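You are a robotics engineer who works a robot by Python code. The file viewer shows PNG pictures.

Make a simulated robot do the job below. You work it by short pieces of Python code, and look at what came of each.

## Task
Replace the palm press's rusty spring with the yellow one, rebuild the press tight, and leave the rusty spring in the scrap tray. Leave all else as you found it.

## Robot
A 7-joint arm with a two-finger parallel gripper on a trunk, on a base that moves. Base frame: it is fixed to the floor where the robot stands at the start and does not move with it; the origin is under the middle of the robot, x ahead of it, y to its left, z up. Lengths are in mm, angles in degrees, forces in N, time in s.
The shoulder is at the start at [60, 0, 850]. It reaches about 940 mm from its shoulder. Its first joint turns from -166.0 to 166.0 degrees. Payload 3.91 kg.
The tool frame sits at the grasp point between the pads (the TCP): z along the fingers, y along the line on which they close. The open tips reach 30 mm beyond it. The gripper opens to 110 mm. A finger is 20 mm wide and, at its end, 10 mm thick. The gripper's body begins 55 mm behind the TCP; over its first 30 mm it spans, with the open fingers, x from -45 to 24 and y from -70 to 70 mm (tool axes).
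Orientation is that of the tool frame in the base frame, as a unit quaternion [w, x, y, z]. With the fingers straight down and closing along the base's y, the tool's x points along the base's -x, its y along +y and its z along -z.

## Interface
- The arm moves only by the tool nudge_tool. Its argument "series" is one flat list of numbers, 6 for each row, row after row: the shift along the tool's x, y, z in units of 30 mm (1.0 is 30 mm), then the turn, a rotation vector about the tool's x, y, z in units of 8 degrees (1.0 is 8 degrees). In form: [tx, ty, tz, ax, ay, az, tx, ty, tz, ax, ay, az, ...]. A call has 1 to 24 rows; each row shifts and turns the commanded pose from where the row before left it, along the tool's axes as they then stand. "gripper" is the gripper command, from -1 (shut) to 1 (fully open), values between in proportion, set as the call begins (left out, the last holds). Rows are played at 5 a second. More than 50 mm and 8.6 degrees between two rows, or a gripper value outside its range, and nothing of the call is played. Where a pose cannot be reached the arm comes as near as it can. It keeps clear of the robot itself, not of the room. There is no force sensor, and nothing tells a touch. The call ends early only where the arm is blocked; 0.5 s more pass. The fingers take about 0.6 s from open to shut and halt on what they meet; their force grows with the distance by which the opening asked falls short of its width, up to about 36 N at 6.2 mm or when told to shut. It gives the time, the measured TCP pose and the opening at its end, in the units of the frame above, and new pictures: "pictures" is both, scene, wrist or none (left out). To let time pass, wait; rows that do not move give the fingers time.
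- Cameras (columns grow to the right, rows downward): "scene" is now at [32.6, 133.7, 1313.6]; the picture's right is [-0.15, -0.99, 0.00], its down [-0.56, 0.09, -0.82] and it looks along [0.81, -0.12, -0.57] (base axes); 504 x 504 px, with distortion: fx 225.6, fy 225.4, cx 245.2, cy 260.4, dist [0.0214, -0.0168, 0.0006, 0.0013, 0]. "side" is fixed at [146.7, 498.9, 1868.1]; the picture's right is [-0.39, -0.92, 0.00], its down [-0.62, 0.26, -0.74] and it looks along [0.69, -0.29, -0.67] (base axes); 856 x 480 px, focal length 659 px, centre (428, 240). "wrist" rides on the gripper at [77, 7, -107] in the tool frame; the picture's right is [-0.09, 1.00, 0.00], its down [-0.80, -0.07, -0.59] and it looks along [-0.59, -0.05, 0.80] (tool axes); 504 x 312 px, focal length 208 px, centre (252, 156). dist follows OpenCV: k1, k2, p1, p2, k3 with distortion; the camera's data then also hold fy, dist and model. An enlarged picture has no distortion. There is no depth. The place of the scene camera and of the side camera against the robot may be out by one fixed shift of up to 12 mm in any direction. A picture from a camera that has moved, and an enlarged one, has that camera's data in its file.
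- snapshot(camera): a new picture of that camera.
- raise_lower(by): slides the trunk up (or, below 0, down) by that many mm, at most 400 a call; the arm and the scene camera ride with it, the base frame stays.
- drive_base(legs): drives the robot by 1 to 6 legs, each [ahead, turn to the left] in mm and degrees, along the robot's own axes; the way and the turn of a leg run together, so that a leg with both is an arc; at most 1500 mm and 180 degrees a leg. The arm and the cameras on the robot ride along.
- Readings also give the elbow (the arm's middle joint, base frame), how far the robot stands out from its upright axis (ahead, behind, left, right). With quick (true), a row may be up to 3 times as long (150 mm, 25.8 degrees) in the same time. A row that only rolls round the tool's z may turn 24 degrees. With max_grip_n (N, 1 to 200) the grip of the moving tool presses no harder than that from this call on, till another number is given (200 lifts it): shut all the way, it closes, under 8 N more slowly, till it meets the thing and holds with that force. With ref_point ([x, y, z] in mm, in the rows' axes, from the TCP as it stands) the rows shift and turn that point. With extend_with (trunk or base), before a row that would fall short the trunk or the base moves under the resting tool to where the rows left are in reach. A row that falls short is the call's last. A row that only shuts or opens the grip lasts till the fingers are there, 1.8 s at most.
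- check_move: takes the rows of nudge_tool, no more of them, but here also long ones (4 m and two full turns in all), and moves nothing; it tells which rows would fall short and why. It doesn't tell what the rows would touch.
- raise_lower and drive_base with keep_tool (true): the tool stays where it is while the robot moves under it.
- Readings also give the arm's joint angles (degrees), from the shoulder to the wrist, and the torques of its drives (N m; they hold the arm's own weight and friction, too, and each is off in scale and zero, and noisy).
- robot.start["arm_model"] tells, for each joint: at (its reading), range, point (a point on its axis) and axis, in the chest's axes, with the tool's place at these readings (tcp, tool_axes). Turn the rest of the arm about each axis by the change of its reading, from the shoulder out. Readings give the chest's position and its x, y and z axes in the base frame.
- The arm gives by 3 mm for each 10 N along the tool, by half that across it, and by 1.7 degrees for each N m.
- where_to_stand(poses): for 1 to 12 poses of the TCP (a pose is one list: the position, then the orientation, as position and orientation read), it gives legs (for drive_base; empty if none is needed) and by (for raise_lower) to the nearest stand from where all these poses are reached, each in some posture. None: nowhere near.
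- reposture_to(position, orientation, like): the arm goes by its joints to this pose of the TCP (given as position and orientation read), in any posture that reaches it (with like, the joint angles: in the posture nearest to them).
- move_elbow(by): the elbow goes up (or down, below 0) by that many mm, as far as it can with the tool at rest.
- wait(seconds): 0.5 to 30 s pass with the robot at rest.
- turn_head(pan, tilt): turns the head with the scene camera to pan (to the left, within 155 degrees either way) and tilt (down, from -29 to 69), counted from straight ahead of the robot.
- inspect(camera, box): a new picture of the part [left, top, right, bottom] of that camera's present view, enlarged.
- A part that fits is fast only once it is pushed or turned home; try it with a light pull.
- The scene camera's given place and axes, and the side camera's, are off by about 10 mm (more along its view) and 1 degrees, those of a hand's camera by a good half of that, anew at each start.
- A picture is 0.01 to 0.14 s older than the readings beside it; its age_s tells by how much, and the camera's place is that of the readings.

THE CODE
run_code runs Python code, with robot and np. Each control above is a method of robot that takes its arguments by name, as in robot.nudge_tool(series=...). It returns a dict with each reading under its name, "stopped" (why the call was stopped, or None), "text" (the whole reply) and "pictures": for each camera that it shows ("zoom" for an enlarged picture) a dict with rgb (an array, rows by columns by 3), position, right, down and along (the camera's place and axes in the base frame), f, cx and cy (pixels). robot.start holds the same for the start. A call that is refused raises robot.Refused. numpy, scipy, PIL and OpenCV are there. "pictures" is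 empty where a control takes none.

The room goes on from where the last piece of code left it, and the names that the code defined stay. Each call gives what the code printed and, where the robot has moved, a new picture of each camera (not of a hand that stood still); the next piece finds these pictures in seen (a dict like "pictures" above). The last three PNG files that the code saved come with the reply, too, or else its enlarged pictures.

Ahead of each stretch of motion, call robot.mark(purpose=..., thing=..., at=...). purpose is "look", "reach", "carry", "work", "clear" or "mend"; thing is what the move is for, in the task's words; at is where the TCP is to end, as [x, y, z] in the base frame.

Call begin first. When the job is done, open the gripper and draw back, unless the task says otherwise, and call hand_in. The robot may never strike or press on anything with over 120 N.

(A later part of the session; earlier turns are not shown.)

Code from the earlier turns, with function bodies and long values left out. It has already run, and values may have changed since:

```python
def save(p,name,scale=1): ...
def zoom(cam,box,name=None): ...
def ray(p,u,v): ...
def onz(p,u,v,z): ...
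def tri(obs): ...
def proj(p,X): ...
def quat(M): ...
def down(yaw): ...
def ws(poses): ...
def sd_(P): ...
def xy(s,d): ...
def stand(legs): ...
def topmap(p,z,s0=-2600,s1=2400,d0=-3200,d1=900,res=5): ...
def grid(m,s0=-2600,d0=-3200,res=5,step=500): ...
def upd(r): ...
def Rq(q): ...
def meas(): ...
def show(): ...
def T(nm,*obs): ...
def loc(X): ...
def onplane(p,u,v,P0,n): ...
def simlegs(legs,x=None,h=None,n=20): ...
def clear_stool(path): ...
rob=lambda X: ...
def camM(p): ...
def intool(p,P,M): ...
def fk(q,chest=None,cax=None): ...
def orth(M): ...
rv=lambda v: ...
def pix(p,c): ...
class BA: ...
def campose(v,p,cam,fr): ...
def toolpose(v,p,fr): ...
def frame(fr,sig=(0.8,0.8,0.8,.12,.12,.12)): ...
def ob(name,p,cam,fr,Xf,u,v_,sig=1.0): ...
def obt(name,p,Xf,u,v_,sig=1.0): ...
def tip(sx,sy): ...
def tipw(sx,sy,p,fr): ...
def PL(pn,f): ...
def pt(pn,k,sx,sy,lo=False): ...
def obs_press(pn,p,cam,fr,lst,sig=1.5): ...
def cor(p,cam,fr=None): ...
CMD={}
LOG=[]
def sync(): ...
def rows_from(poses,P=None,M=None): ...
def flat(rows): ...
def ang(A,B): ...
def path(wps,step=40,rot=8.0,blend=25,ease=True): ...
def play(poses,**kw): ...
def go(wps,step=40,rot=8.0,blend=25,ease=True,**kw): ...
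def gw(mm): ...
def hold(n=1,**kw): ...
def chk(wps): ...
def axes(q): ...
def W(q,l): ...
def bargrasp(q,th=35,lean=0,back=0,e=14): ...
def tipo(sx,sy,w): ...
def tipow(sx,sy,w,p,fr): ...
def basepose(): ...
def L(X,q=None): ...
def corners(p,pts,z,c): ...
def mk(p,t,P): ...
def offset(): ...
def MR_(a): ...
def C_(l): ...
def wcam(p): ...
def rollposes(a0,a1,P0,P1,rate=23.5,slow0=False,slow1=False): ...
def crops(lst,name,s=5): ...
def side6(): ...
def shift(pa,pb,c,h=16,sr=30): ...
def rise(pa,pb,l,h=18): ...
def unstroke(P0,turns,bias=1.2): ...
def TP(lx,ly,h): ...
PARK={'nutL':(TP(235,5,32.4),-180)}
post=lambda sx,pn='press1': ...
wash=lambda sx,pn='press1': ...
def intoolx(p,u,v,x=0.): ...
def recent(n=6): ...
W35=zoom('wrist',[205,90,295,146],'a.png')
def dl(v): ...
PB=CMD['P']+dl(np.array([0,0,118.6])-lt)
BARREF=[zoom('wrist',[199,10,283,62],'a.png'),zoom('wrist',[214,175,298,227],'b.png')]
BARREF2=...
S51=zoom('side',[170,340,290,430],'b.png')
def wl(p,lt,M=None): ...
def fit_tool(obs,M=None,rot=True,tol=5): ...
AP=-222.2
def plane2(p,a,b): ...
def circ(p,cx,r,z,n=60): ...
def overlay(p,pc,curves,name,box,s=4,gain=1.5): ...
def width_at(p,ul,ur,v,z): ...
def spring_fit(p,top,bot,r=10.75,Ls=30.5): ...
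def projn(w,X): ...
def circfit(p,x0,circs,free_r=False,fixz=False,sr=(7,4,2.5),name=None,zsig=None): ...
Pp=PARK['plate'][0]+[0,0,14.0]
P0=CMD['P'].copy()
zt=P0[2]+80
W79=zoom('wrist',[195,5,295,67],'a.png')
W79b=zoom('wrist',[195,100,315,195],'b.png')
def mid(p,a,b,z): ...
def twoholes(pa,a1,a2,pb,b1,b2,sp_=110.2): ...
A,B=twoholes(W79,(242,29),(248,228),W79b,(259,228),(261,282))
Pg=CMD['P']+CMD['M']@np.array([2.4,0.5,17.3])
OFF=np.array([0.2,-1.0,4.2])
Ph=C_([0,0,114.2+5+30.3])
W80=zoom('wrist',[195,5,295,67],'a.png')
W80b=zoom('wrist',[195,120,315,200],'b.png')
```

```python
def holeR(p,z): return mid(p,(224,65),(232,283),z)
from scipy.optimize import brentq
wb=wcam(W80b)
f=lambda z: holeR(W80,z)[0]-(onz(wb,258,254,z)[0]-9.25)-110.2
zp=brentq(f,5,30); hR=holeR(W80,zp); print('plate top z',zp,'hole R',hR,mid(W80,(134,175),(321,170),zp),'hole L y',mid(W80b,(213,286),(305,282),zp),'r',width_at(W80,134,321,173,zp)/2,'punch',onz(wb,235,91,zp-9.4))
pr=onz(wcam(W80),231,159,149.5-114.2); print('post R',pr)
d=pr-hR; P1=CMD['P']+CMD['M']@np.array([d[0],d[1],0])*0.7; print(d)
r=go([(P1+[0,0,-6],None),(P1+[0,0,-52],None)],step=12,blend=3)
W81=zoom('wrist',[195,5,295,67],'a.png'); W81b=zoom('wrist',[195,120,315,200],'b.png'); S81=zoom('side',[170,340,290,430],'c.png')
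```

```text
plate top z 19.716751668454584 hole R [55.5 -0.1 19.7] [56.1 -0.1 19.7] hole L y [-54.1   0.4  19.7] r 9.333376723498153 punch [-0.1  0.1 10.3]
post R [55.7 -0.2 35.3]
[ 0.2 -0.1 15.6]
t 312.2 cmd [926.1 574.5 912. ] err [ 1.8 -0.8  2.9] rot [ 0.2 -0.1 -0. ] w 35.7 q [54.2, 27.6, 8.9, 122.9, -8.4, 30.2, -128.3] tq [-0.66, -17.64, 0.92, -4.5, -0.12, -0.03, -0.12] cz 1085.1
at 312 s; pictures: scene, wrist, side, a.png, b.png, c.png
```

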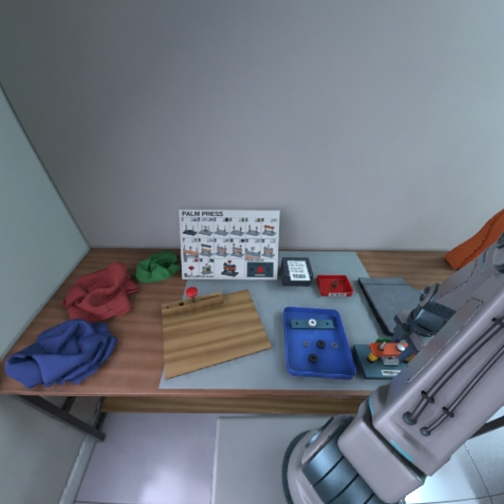

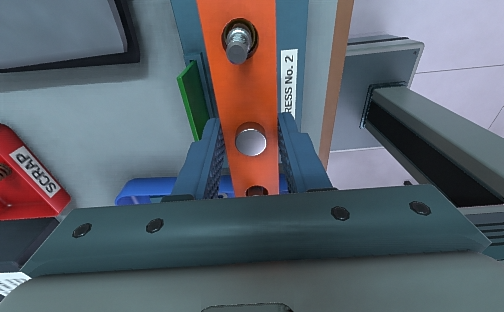

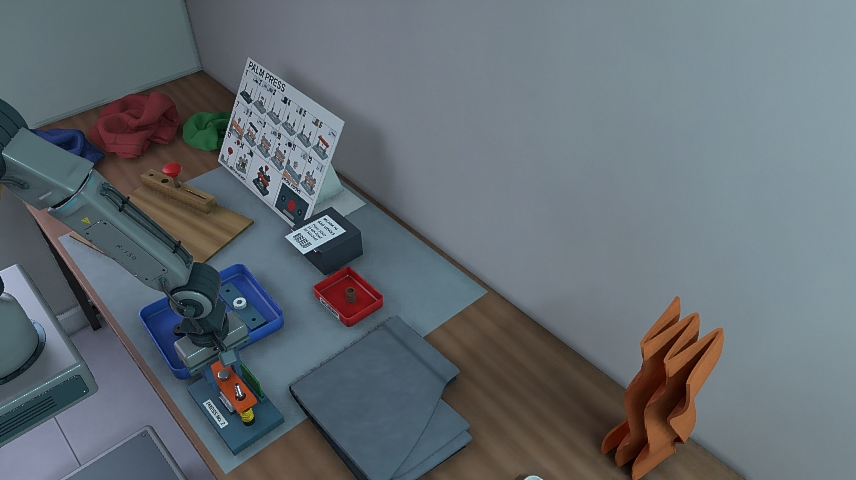

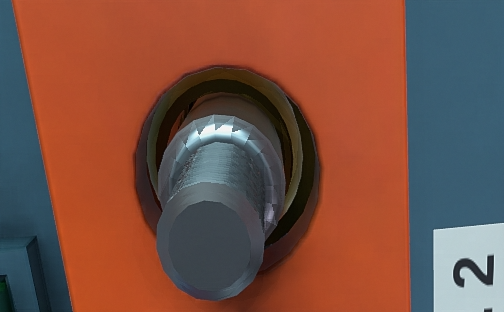

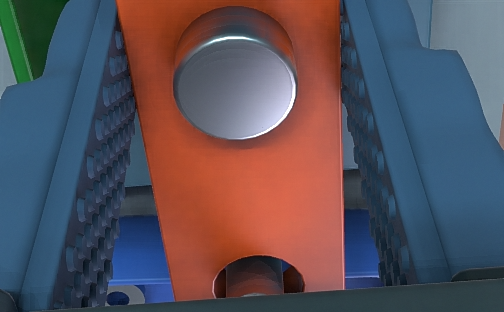

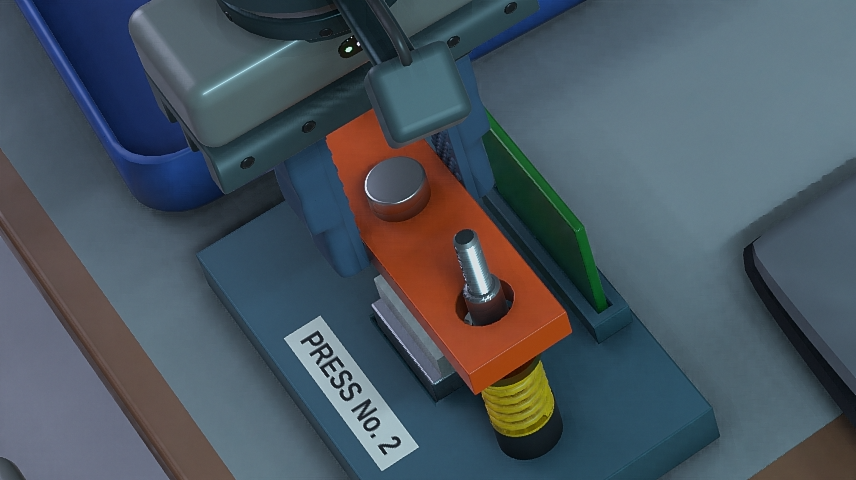

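```python
w=wcam(W81); zt_=L(CMD['P']+OFF)[2]-0.5
pa=onz(w,209,246,zt_-114.2); pb=mid(W81,(219,114),(226,262),zt_-85.3); print(zt_,'tip',pa,'shoulder',pb, mid(W81,(158,190),(286,186),zt_-85.3))
pl=mid(W81b,(226,286),(284,283),zp); print('L post',pl)
dR=pa[:2]-np.array([55.7,-0.1]); dLy=pl[1]-0.4; print(dR,dLy)
d=np.array([dR[0],0.5*(dR[1]+dLy),0]); yaw=np.degrees((dR[1]-dLy)/110.2); print(d,yaw)
assert np.abs(d).max()<2.5 and abs(yaw)<1
P1=CMD['P']+CMD['M']@d*0.9; AB=-180+0.8*yaw
mk('work','orange plate',P1+[0,0,-17])
r=go([(P1+[0,0,-1],MR_(AB)),(P1+[0,0,-16.3],MR_(AB))],step=3,blend=0.5)
W82=zoom('wrist',[195,5,295,67],'a.png'); W82b=zoom('wrist',[195,120,315,200],'b.png'); S82=zoom('side',[170,340,290,430],'c.png')
print('plate vs before',shift(S51,S82,(578,352),16),shift(S51,S82,(484,412),14))
```

```text
97.0 tip [ 55.9  -0.3 -17.2] shoulder [55.6 -0.4 11.7] [55.8 -0.4 11.7]
L post [-54.2  -0.5  19.7]
[ 0.2 -0.2] -0.8573256036943625
[ 0.2 -0.5  0. ] 0.32561387220338134
t 313.9 cmd [926.  573.9 895.7] err [ 0.9 -0.3  3.7] rot [ 0.3  0.1 -0.4] w 35.7 q [53.8, 29.8, 8.3, 122.7, -8.9, 28.2, -127.5] tq [0.38, -18.22, 0.0, -4.97, -0.35, -0.25, -0.12] cz 1085.2
plate vs before (array([1.3, 3. ], dtype=float32), 0.9957603216171265) (array([19.3, 18.1], dtype=float32), 0.8612043261528015)
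at 314 s; pictures: scene, wrist, side, a.png, b.png, c.png
```

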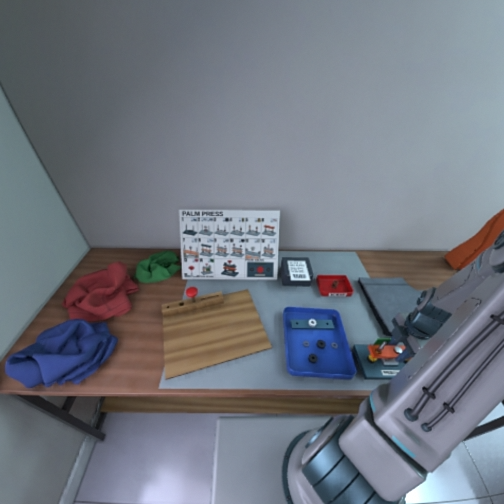

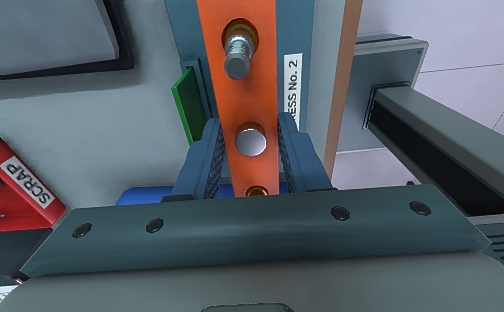

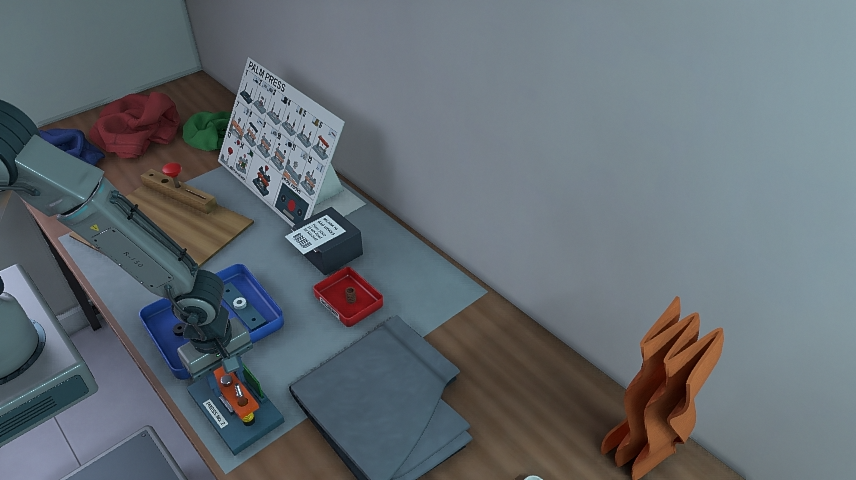

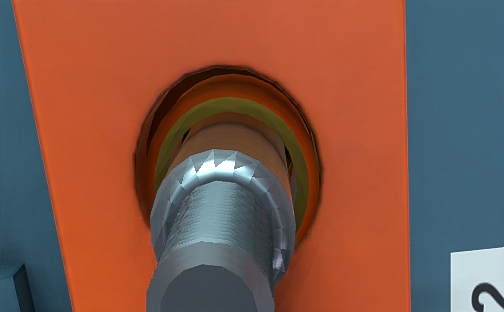

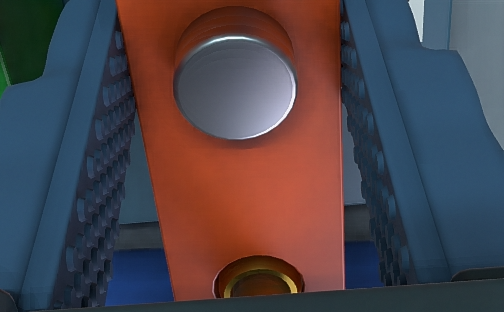

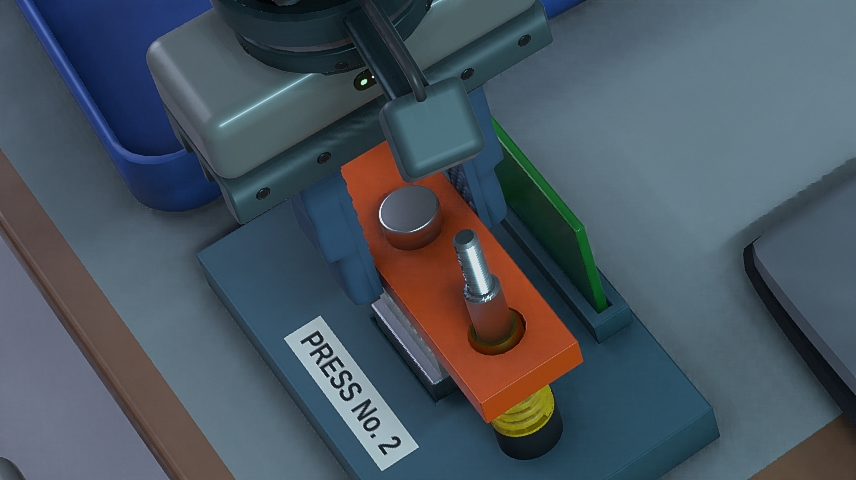

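```python
r=go([(CMD['P']+[0,0,-2.5],None)],step=2)
S83=zoom('side',[170,340,290,430]); print('plate moved',shift(S82,S83,(578,355),16))
mk('clear','orange plate',CMD['P']+[0,0,80])
r=hold(1,gripper=gw(48))
Pp=PARK['bar'][0]; mk('reach','top bar',Pp)
P0=CMD['P'].copy(); zt=C_([0,0,162])[2]
r=go([(np.r_[P0[:2],zt],MR_(-180)),(np.r_[Pp[:2],zt-15],MR_(-180)),(Pp+[0,0,24],MR_(-180))],step=40,blend=20)
W84=zoom('wrist',[195,5,295,67],'a.png'); W84b=zoom('wrist',[195,100,315,195],'b.png'); S84=zoom('side',[170,340,290,430],'c.png')
print('plate vs before',shift(S51,S84,(578,352),16),shift(S51,S84,(263,120),14),'punch',shift(S51,S84,(409,207),34),'base',shift(S51,S84,(716,412),14))
```

```text
t 314.6 cmd [926.  573.9 893.2] err [ 1.  -0.3  5.8] rot [ 0.1  0.2 -0.2] w 35.7 q [53.5, 29.8, 8.1, 122.9, -9.1, 27.7, -127.2] tq [-0.29, -14.92, 0.09, -3.33, -0.17, -0.16, -0.13] cz 1085.9
plate moved (array([ 0.1, -0.1], dtype=float32), 0.9990529417991638)
t 315.2 cmd [926.  573.9 893.2] err [-0.8 -0.   3.9] rot [ 0.1  0.4 -0.2] w 47.8 q [53.5, 30.2, 8.0, 123.0, -9.2, 27.2, -127.1] tq [-0.42, -16.62, 0.77, -4.11, -0.05, 0.17, -0.08] cz 1085.7
t 318.3 cmd [1170.4  518.1  854.6] err [ 0.8 -1.9  4.2] rot [ 0.1 -0.1  0.1] w 47.8 q [21.4, 36.7, 10.8, 120.2, -15.3, 24.3, -88.0] tq [-0.72, -18.83, 0.78, -3.38, -0.09, -0.08, -0.08] cz 1085.7
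plate vs before (array([1.1, 2.4], dtype=float32), 0.9969978332519531) (array([2.9, 0.6], dtype=float32), 0.9893307685852051) punch (array([1.9, 1.9], dtype=float32), 0.9963231682777405) base (array([-0.3,  1. ], dtype=float32), 0.9912440180778503)
at 318 s; pictures: scene, wrist, side, a.png, b.png, c.png
```

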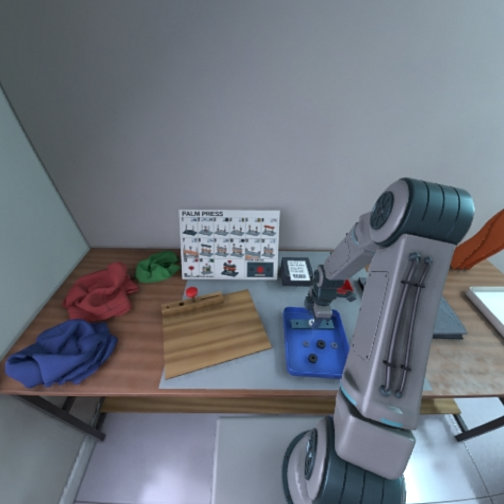

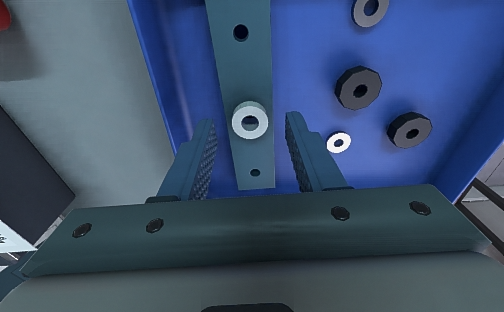

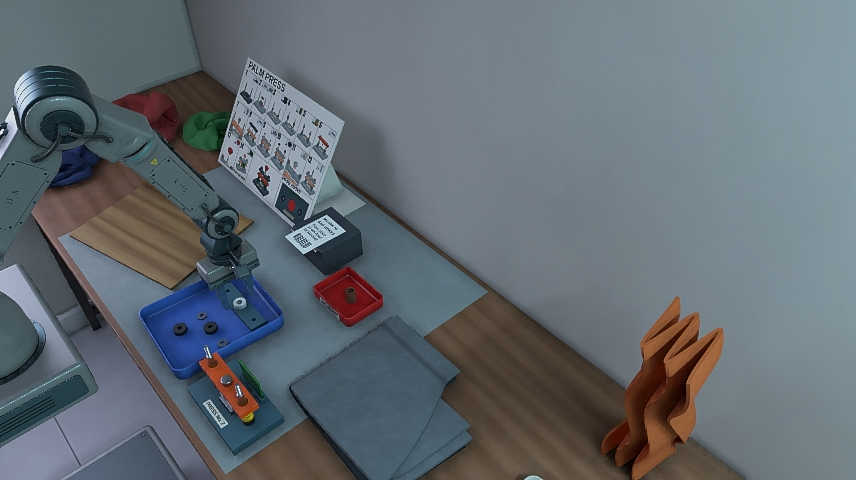

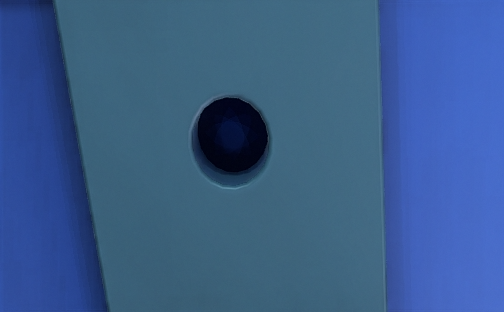

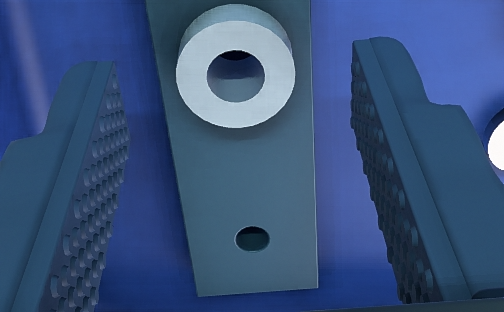

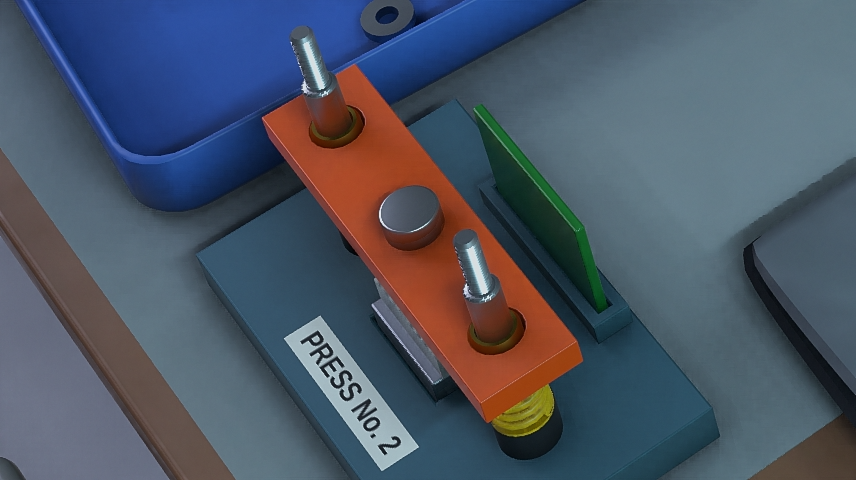

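```python
A,B=twoholes(W84,(229,95),(233,189),W84b,(251,226),(253,251)); c_=0.5*(A+B); print(c_,'bush',onz(wcam(W84b),236,77,c_[2]-8.9))
assert abs(c_[2]-44)<4
Pg=CMD['P']+CMD['M']@np.array([c_[0]*0.7,c_[1]*0.5,c_[2]-19.3])
r=go([(Pg,None)],step=9)
r=hold(1,gripper=-1)
mk('carry','top bar',PB)
Ph=C_([0,0,114.2+5+31])
r=go([(np.r_[Pg[:2],Ph[2]+14],None),(Ph+[0,0,16],None),(Ph,None)],step=38,blend=35)
W85=zoom('wrist',[199,10,283,62],'a.png'); W85b=zoom('wrist',[214,160,298,212],'b.png'); S85=zoom('side',[165,330,285,410],'c.png')
```

```text
holes [56.32, -0.4, 44.67] [-53.88, -0.35, 44.67] yaw -0.03
[ 1.2 -0.4 44.7] bush [ 0.7  0.1 35.8]
t 319.4 cmd [1169.7  517.7  829.2] err [-0.4 -2.6  4.6] rot [0.1 0.  0.1] w 47.8 q [20.4, 40.2, 9.4, 119.6, -16.4, 21.3, -87.2] tq [-0.75, -17.86, 0.28, -3.29, -0.16, -0.13, -0.09] cz 1085.8
t 320.4 cmd [1169.7  517.7  829.2] err [-0.3 -2.7  5.1] rot [-0.1 -0.  -0. ] w 35.5 q [20.3, 40.2, 9.3, 119.6, -16.5, 21.3, -87.1] tq [-1.12, -16.55, 0.77, -2.76, -0.13, -0.15, -0.04] cz 1085.8
t 323.2 cmd [926.1 574.6 964.7] err [1.5 1.4 4.6] rot [ 0.1 -0.1 -0. ] w 35.5 q [56.8, 20.9, 11.8, 121.6, -6.7, 38.1, -129.9] tq [-0.87, -16.12, 0.71, -5.7, -0.02, 0.06, -0.09] cz 1085.7
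at 323 s; pictures: scene, wrist, side, a.png, b.png, c.png
```

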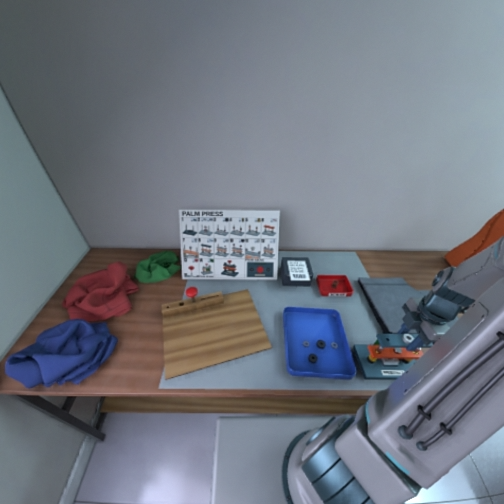

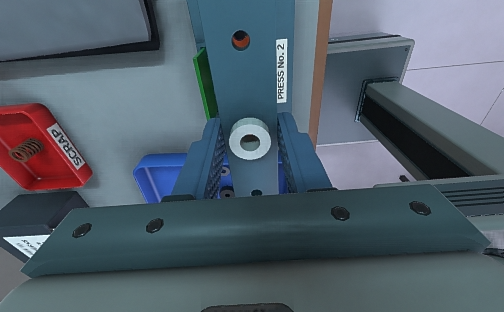

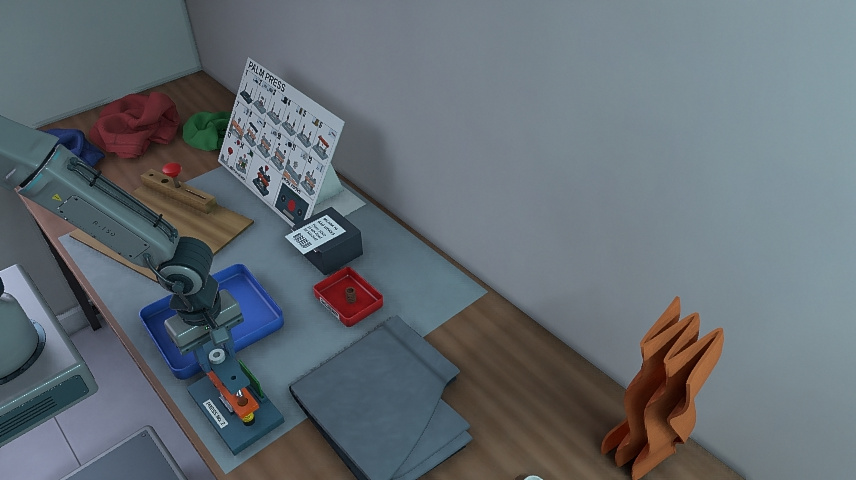

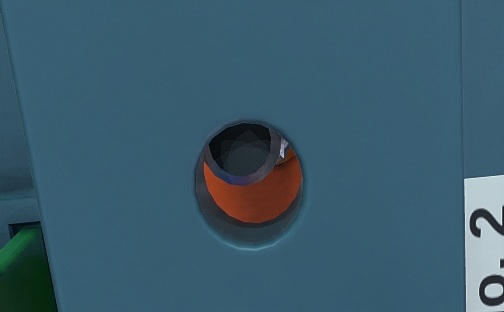

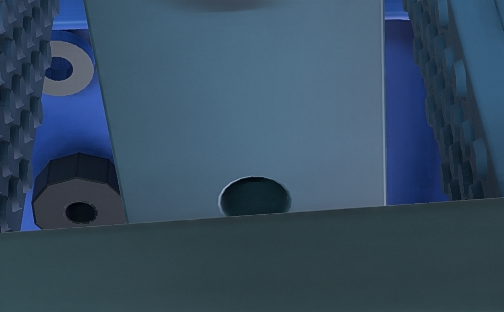

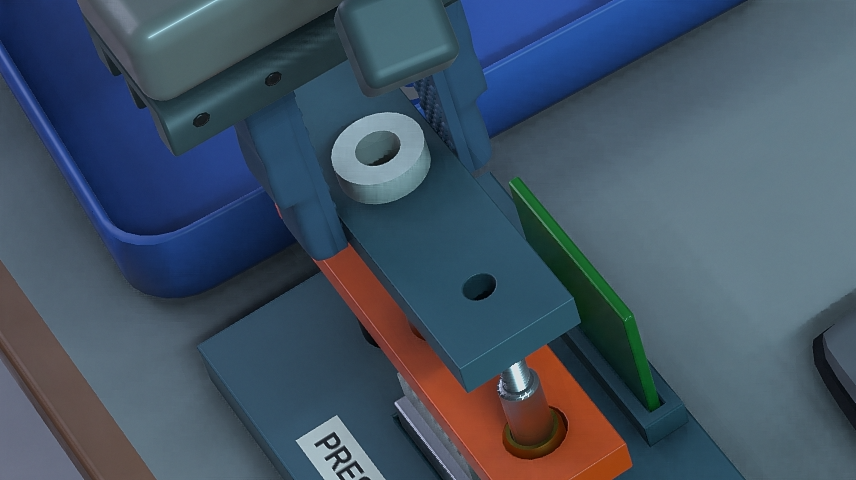

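```python
def barhole(p,top,bot,z): return mid(p,top,bot,z)
hb=barhole(W85,(247,119),(251,250),20.3); print('hole',hb,'ref',barhole(BARREF2[0],(245,118),(248,250),20.0))
zt_=L(CMD['P']+OFF)[2]+0.3
pr=onz(wcam(W85),242,141,zt_-114.2); print(zt_,'post',pr,'ref',onz(wcam(BARREF2[0]),252,155,149.6-114.2))
d=(pr-hb)*[1,1,0]; print(d)
r=go([(CMD['P']+CMD['M']@d*0.5+[0,0,-3.2],None)],step=1.6)
W86=zoom('wrist',[199,10,283,62],'a.png'); S86=zoom('side',[165,330,285,410],'c.png')
```

```text
hole [55.3 -0.  20.3] ref [55.4 -0.2 20. ]
150.50000000000006 post [57.1 -0.9 36.3] ref [56.  -0.1 35.4]
[ 1.9 -0.9  0. ]
t 324.1 cmd [925.4 573.8 961.5] err [-0.3 -0.2  4.1] rot [ 0.1 -0.1 -0. ] w 35.5 q [56.9, 21.5, 11.6, 121.4, -6.8, 37.7, -130.0] tq [-0.41, -15.52, 0.84, -5.79, -0.09, 0.0, -0.21] cz 1085.7
at 324 s; pictures: scene, wrist, side, a.png, c.png
```

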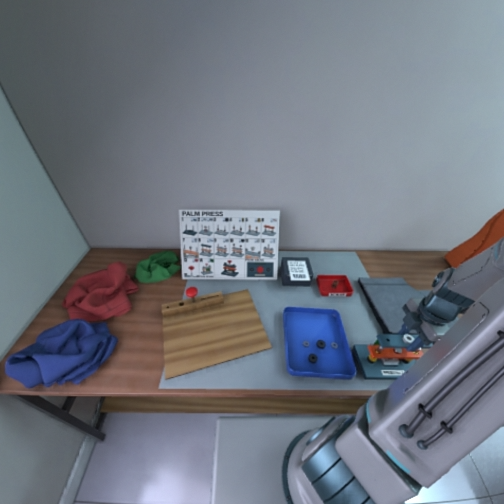

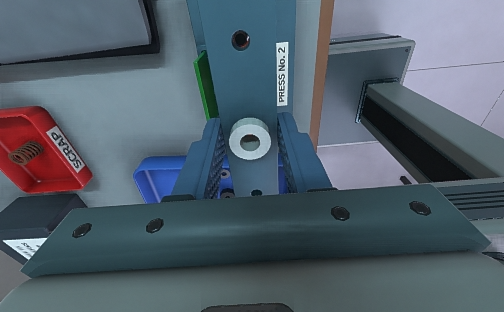

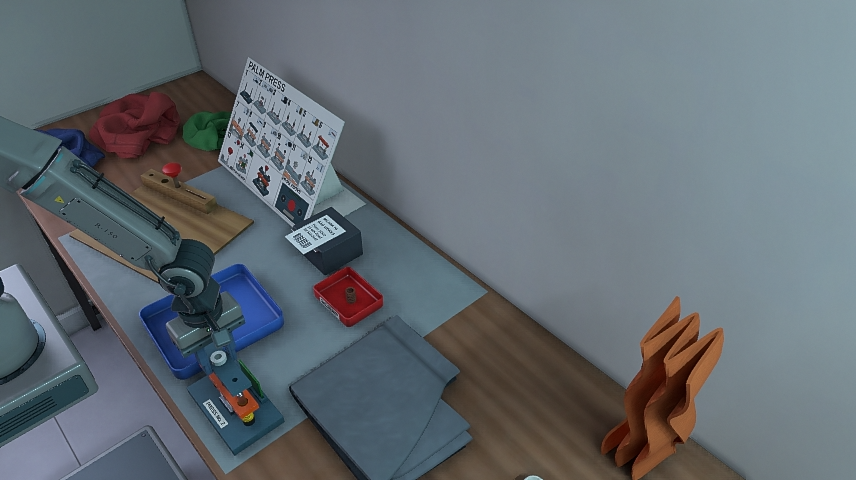

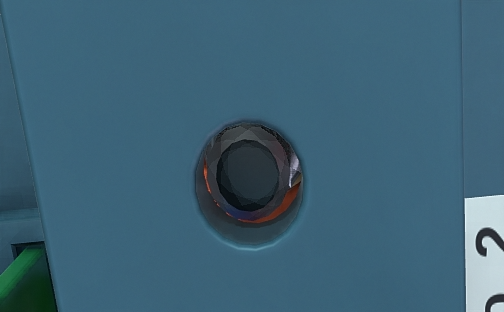

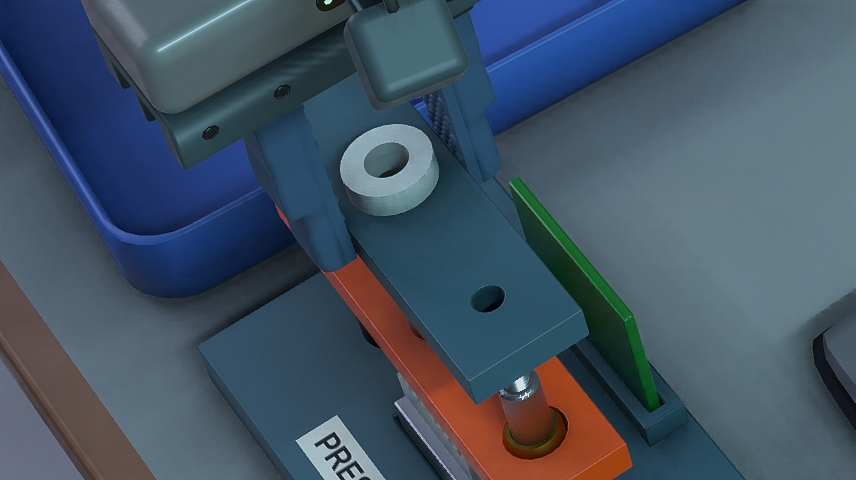

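```python
P1=CMD['P']+CMD['M']@np.array([-0.4,-0.5,0])
r=go([(P1+[0,0,-0.5],MR_(-179.87)),(P1+[0,0,-8],MR_(-179.87))],step=2,blend=0.3)
W87=zoom('wrist',[199,10,283,62],'a.png'); W87b=zoom('wrist',[214,160,298,212],'b.png'); S87=zoom('side',[165,330,285,410])
print('bar moved',rise(S86,S87,[-55.1,0,127.5],22),rise(S86,S87,[0,0,136],30))
```

```text
t 325.5 cmd [925.9 573.5 953.5] err [1.5 0.7 3.2] rot [ 0.1 -0.1  0.1] w 35.5 q [54.8, 22.3, 9.3, 121.7, -5.8, 36.4, -130.9] tq [-0.27, -16.67, 0.09, -5.33, -0.11, 0.07, -0.14] cz 1085.2
bar moved (-7.49, array([ 6. , 15.6], dtype=float32), 0.99) (-7.57, array([ 6.7, 15.9], dtype=float32), 1.0)
at 325 s; pictures: scene, wrist, side, a.png, b.png
```

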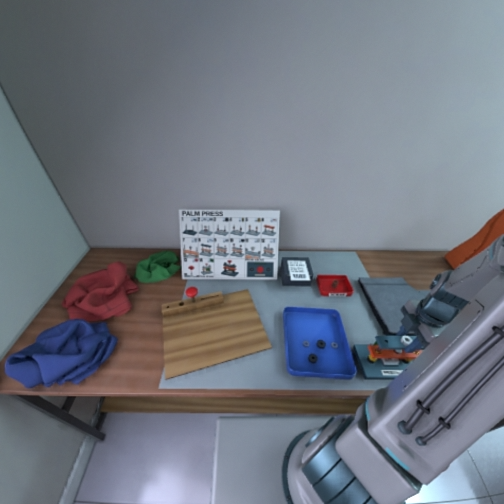

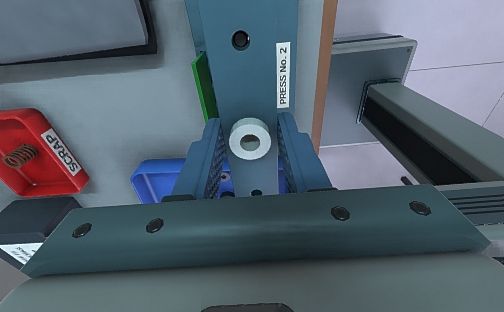

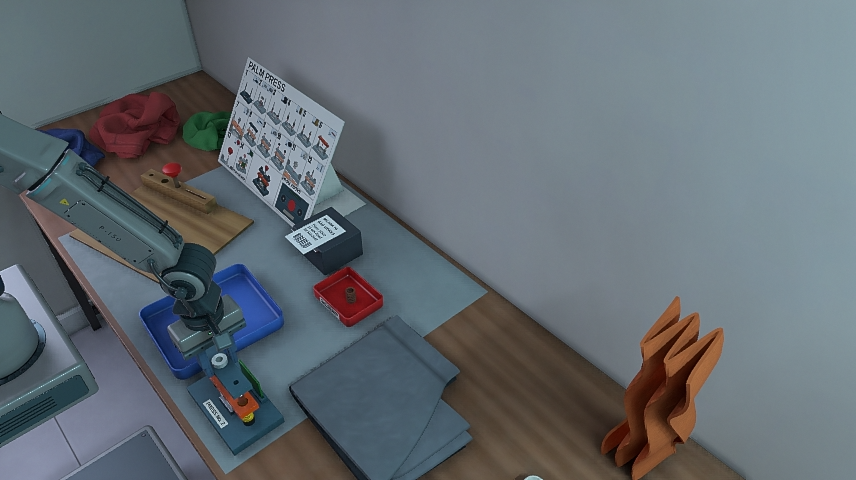

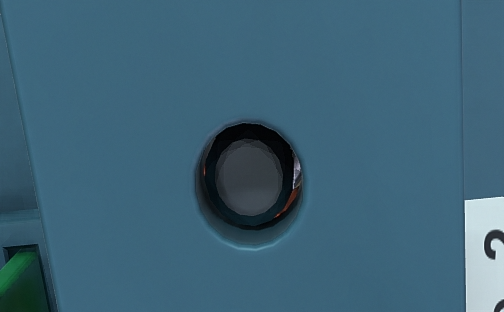

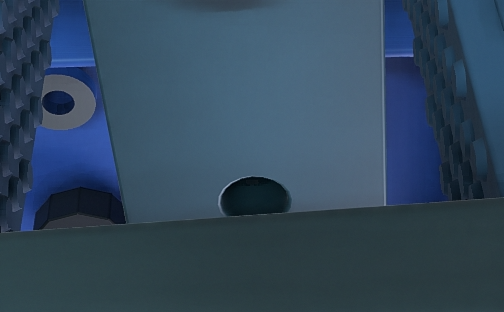

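```python
mk('work','top bar',np.r_[CMD['P'][:2],929])
r=go([(np.r_[CMD['P'][:2],929.0],None)],step=6)
W88=zoom('wrist',[199,10,283,62],'a.png'); W88b=zoom('wrist',[208,112,292,164],'b.png'); S88=zoom('side',[165,330,285,410],'c.png')
print('bar moved',rise(S87,S88,[-55.1,0,120],22) if False else '')
print('hole',shift(BARREF[0],W88,(247,190),60,25))
```

```text
t 326.8 cmd [925.9 573.5 929. ] err [ 0.1 -0.1  7.5] rot [ 0.1 -0.1  0.1] w 35.5 q [54.4, 25.1, 8.8, 122.3, -6.6, 33.2, -130.1] tq [-1.24, -12.55, 0.42, -4.54, -0.09, -0.61, -0.09] cz 1085.9
bar moved 
hole (array([-4.5, 11.2], dtype=float32), 0.9198840856552124)
at 327 s; pictures: scene, wrist, side, a.png, b.png, c.png
```

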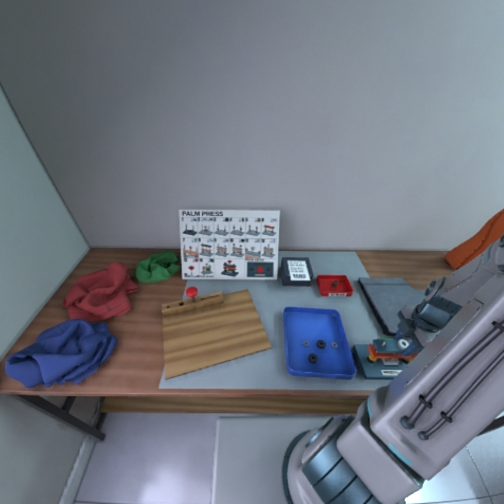

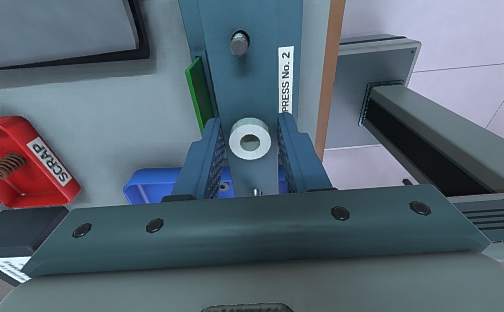

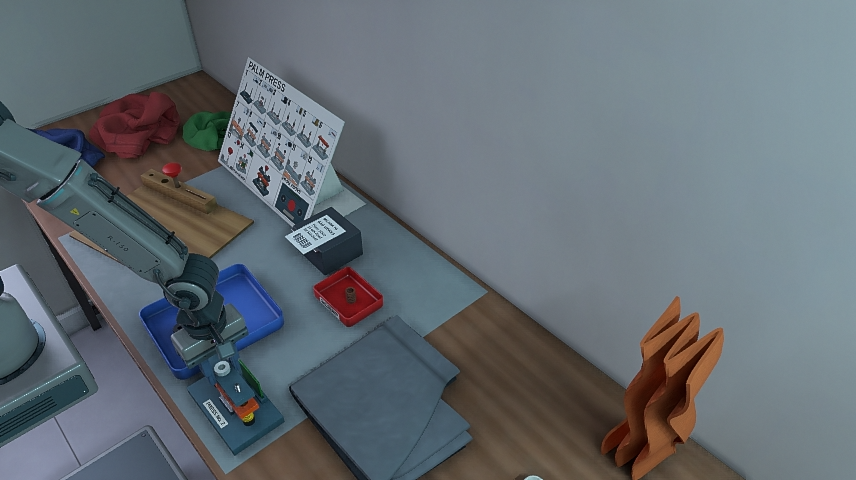

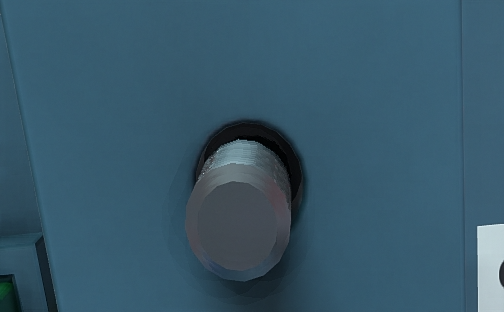

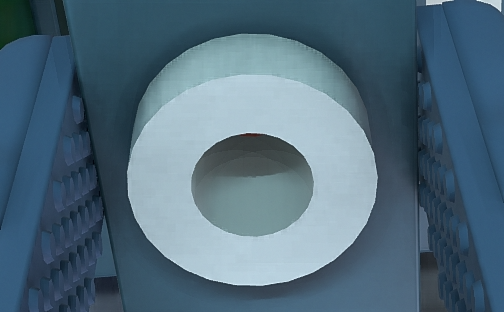

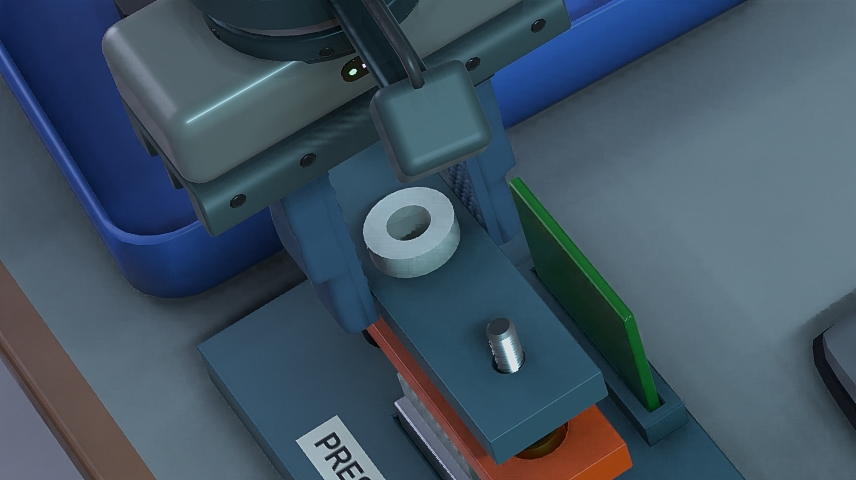

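```python
mk('clear','top bar',CMD['P']+[0,0,45])
r=hold(1,gripper=gw(46))
Pp=PARK['washL'][0]; mk('reach','left washer',Pp)
P0=CMD['P'].copy(); zt=C_([0,0,158])[2]
r=go([(np.r_[P0[:2],zt],MR_(-180)),(np.r_[Pp[:2],zt-5],MR_(-180)),(Pp+[0,0,12],MR_(-180))],step=38,blend=20)
W89=zoom('wrist',[205,90,295,146])
WM=[(10.3,0,0,356),(4.5,0,0,356)]
xw,rw=circfit(W35,[0,0,26.8],WM,free_r=True,fixz=True,sr=(5,3,2),name='a.png'); WM=[(rw[0],0,0,356),(rw[1],0,0,356)]
save(W89,'b.png'); S89=zoom('side',[165,330,285,410],'c.png')
```

```text
t 327.5 cmd [925.9 573.5 929. ] err [1.5 0.6 4.5] rot [ 0.2 -0.2 -0.3] w 45.6 q [54.1, 25.4, 8.6, 122.3, -6.7, 32.9, -129.5] tq [-0.36, -15.99, 0.63, -4.71, -0.09, -0.02, -0.14] cz 1085.6
t 329.8 cmd [1087.   571.6  843.2] err [0.2 0.4 2.7] rot [ 0.2 -0.1 -0. ] w 45.6 q [30.6, 34.2, 7.2, 130.7, -14.6, 15.9, -99.9] tq [-0.66, -17.42, 0.31, -2.54, -0.15, 0.01, -0.13] cz 1085.2
circ [0.1, 0.01, 26.8] r [10.0, 4.36] mad 0.01
at 330 s; pictures: scene, wrist, side, a.png, b.png, c.png
```

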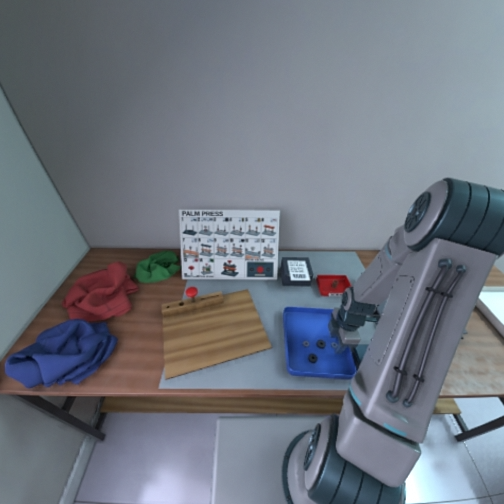

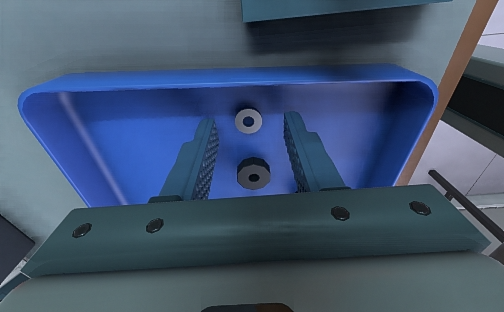

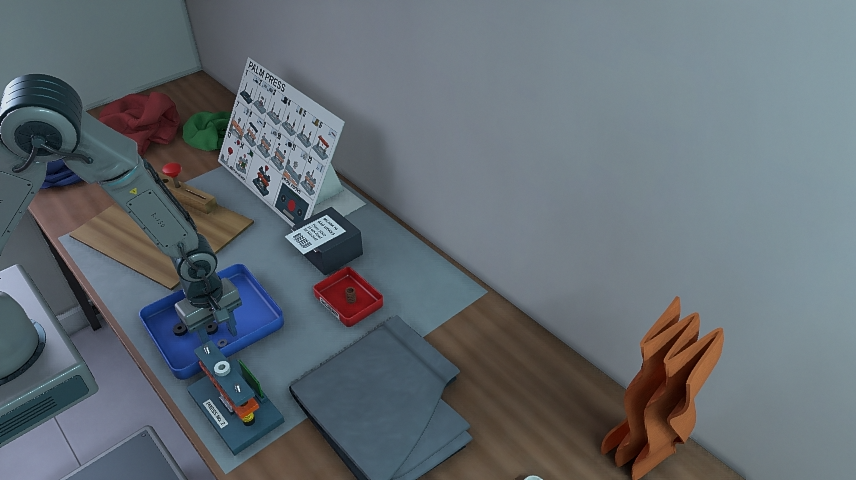

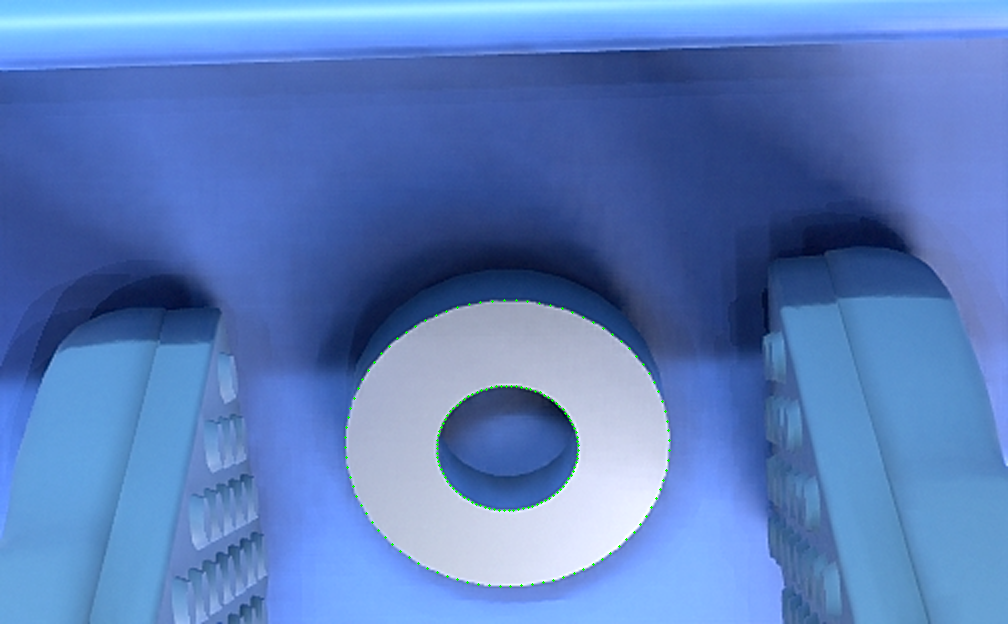

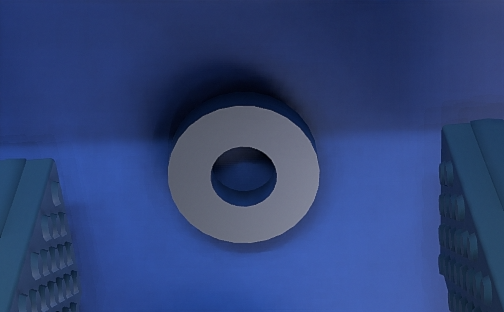

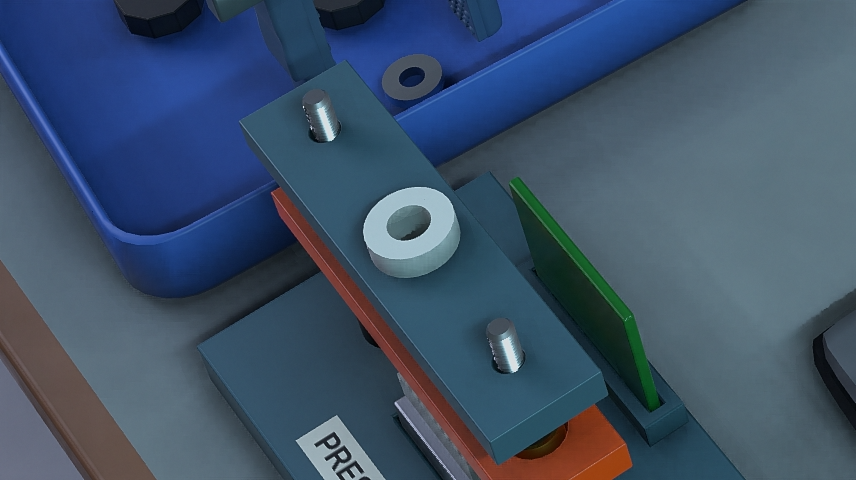

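```python
x,_=circfit(W89, onz(wcam(W89),244,176,38.5), WM, name='f.png')
print(x)
for l in LOG[-6:]: print(l[0],l[1],l[3],l[4],l[5],l[6])
save(seen['wrist'],'w.png') if 'wrist' in seen else None
print(seen.keys())
```

```text
circ [0.51, -1.18, 39.14] r [10.0, 4.36] mad 0.01
[ 0.5 -1.2 39.1]
323.2 [926.1 574.6 964.7] [1.5 1.4 4.6] [ 0.1 -0.1 -0. ] 35.5 [-0.87, -16.12, 0.71, -5.7, -0.02, 0.06, -0.09]
324.1 [925.4 573.8 961.5] [-0.3 -0.2  4.1] [ 0.1 -0.1 -0. ] 35.5 [-0.41, -15.52, 0.84, -5.79, -0.09, 0.0, -0.21]
325.5 [925.9 573.5 953.5] [1.5 0.7 3.2] [ 0.1 -0.1  0.1] 35.5 [-0.27, -16.67, 0.09, -5.33, -0.11, 0.07, -0.14]
326.8 [925.9 573.5 929. ] [ 0.1 -0.1  7.5] [ 0.1 -0.1  0.1] 35.5 [-1.24, -12.55, 0.42, -4.54, -0.09, -0.61, -0.09]
327.5 [925.9 573.5 929. ] [1.5 0.6 4.5] [ 0.2 -0.2 -0.3] 45.6 [-0.36, -15.99, 0.63, -4.71, -0.09, -0.02, -0.14]
329.8 [1087.   571.6  843.2] [0.2 0.4 2.7] [ 0.2 -0.1 -0. ] 45.6 [-0.66, -17.42, 0.31, -2.54, -0.15, 0.01, -0.13]
dict_keys(['scene', 'wrist', 'side'])
at 330 s; pictures: f.png, w.png
```

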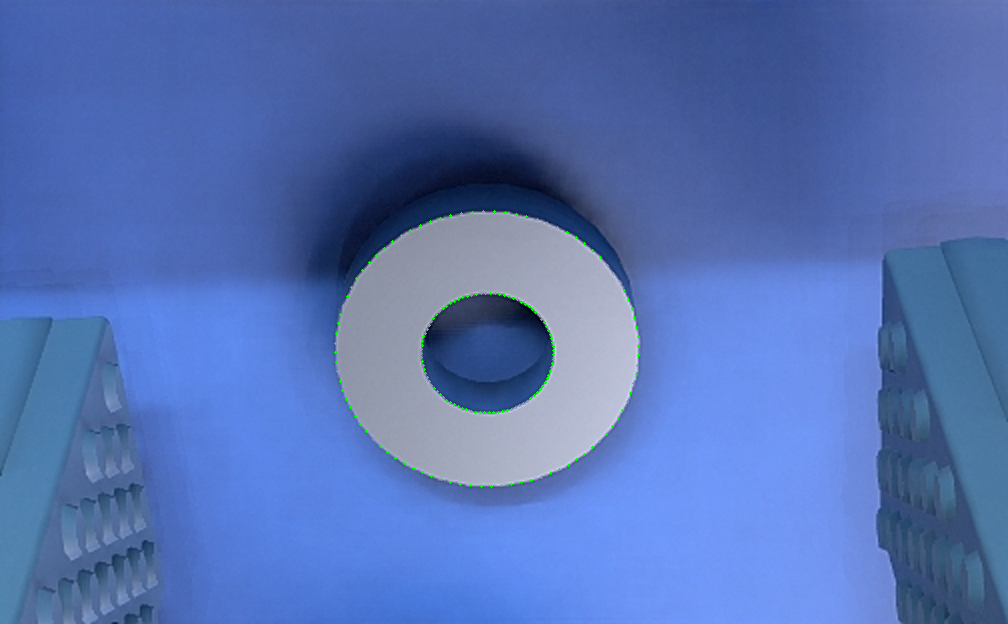

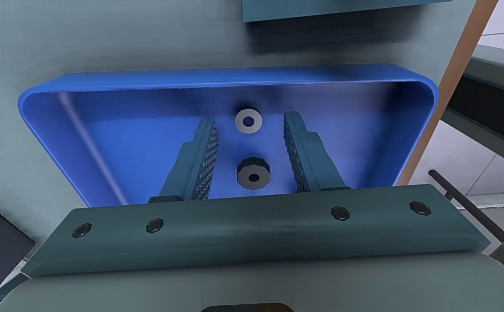

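```python
M=MR_(-180)
P=CMD['P']+M@np.array([0.4,-0.9,12.2])
mk('reach','left washer',P)
P0=CMD['P'].copy()
play([(P0+(P-P0)*f,M) for f in (0.45,0.8,1.0)],gripper=gw(29))
W90=zoom('wrist',[205,90,295,146])
x,_=circfit(W90,[0,0,27.],WM,name='f.png')
```

```text
t 330.8 cmd [1086.9  570.6  831. ] err [-0.4  0.1  4.4] rot [ 0.2 -0.2 -0. ] w 28.7 q [29.8, 36.1, 6.4, 130.3, -15.1, 14.4, -99.3] tq [-0.86, -16.04, 0.06, -2.62, -0.11, 0.1, -0.14] cz 1085.2
circ [0.48, -0.02, 27.89] r [10.0, 4.36] mad 0.01
at 331 s; pictures: scene, wrist, side, f.png
```

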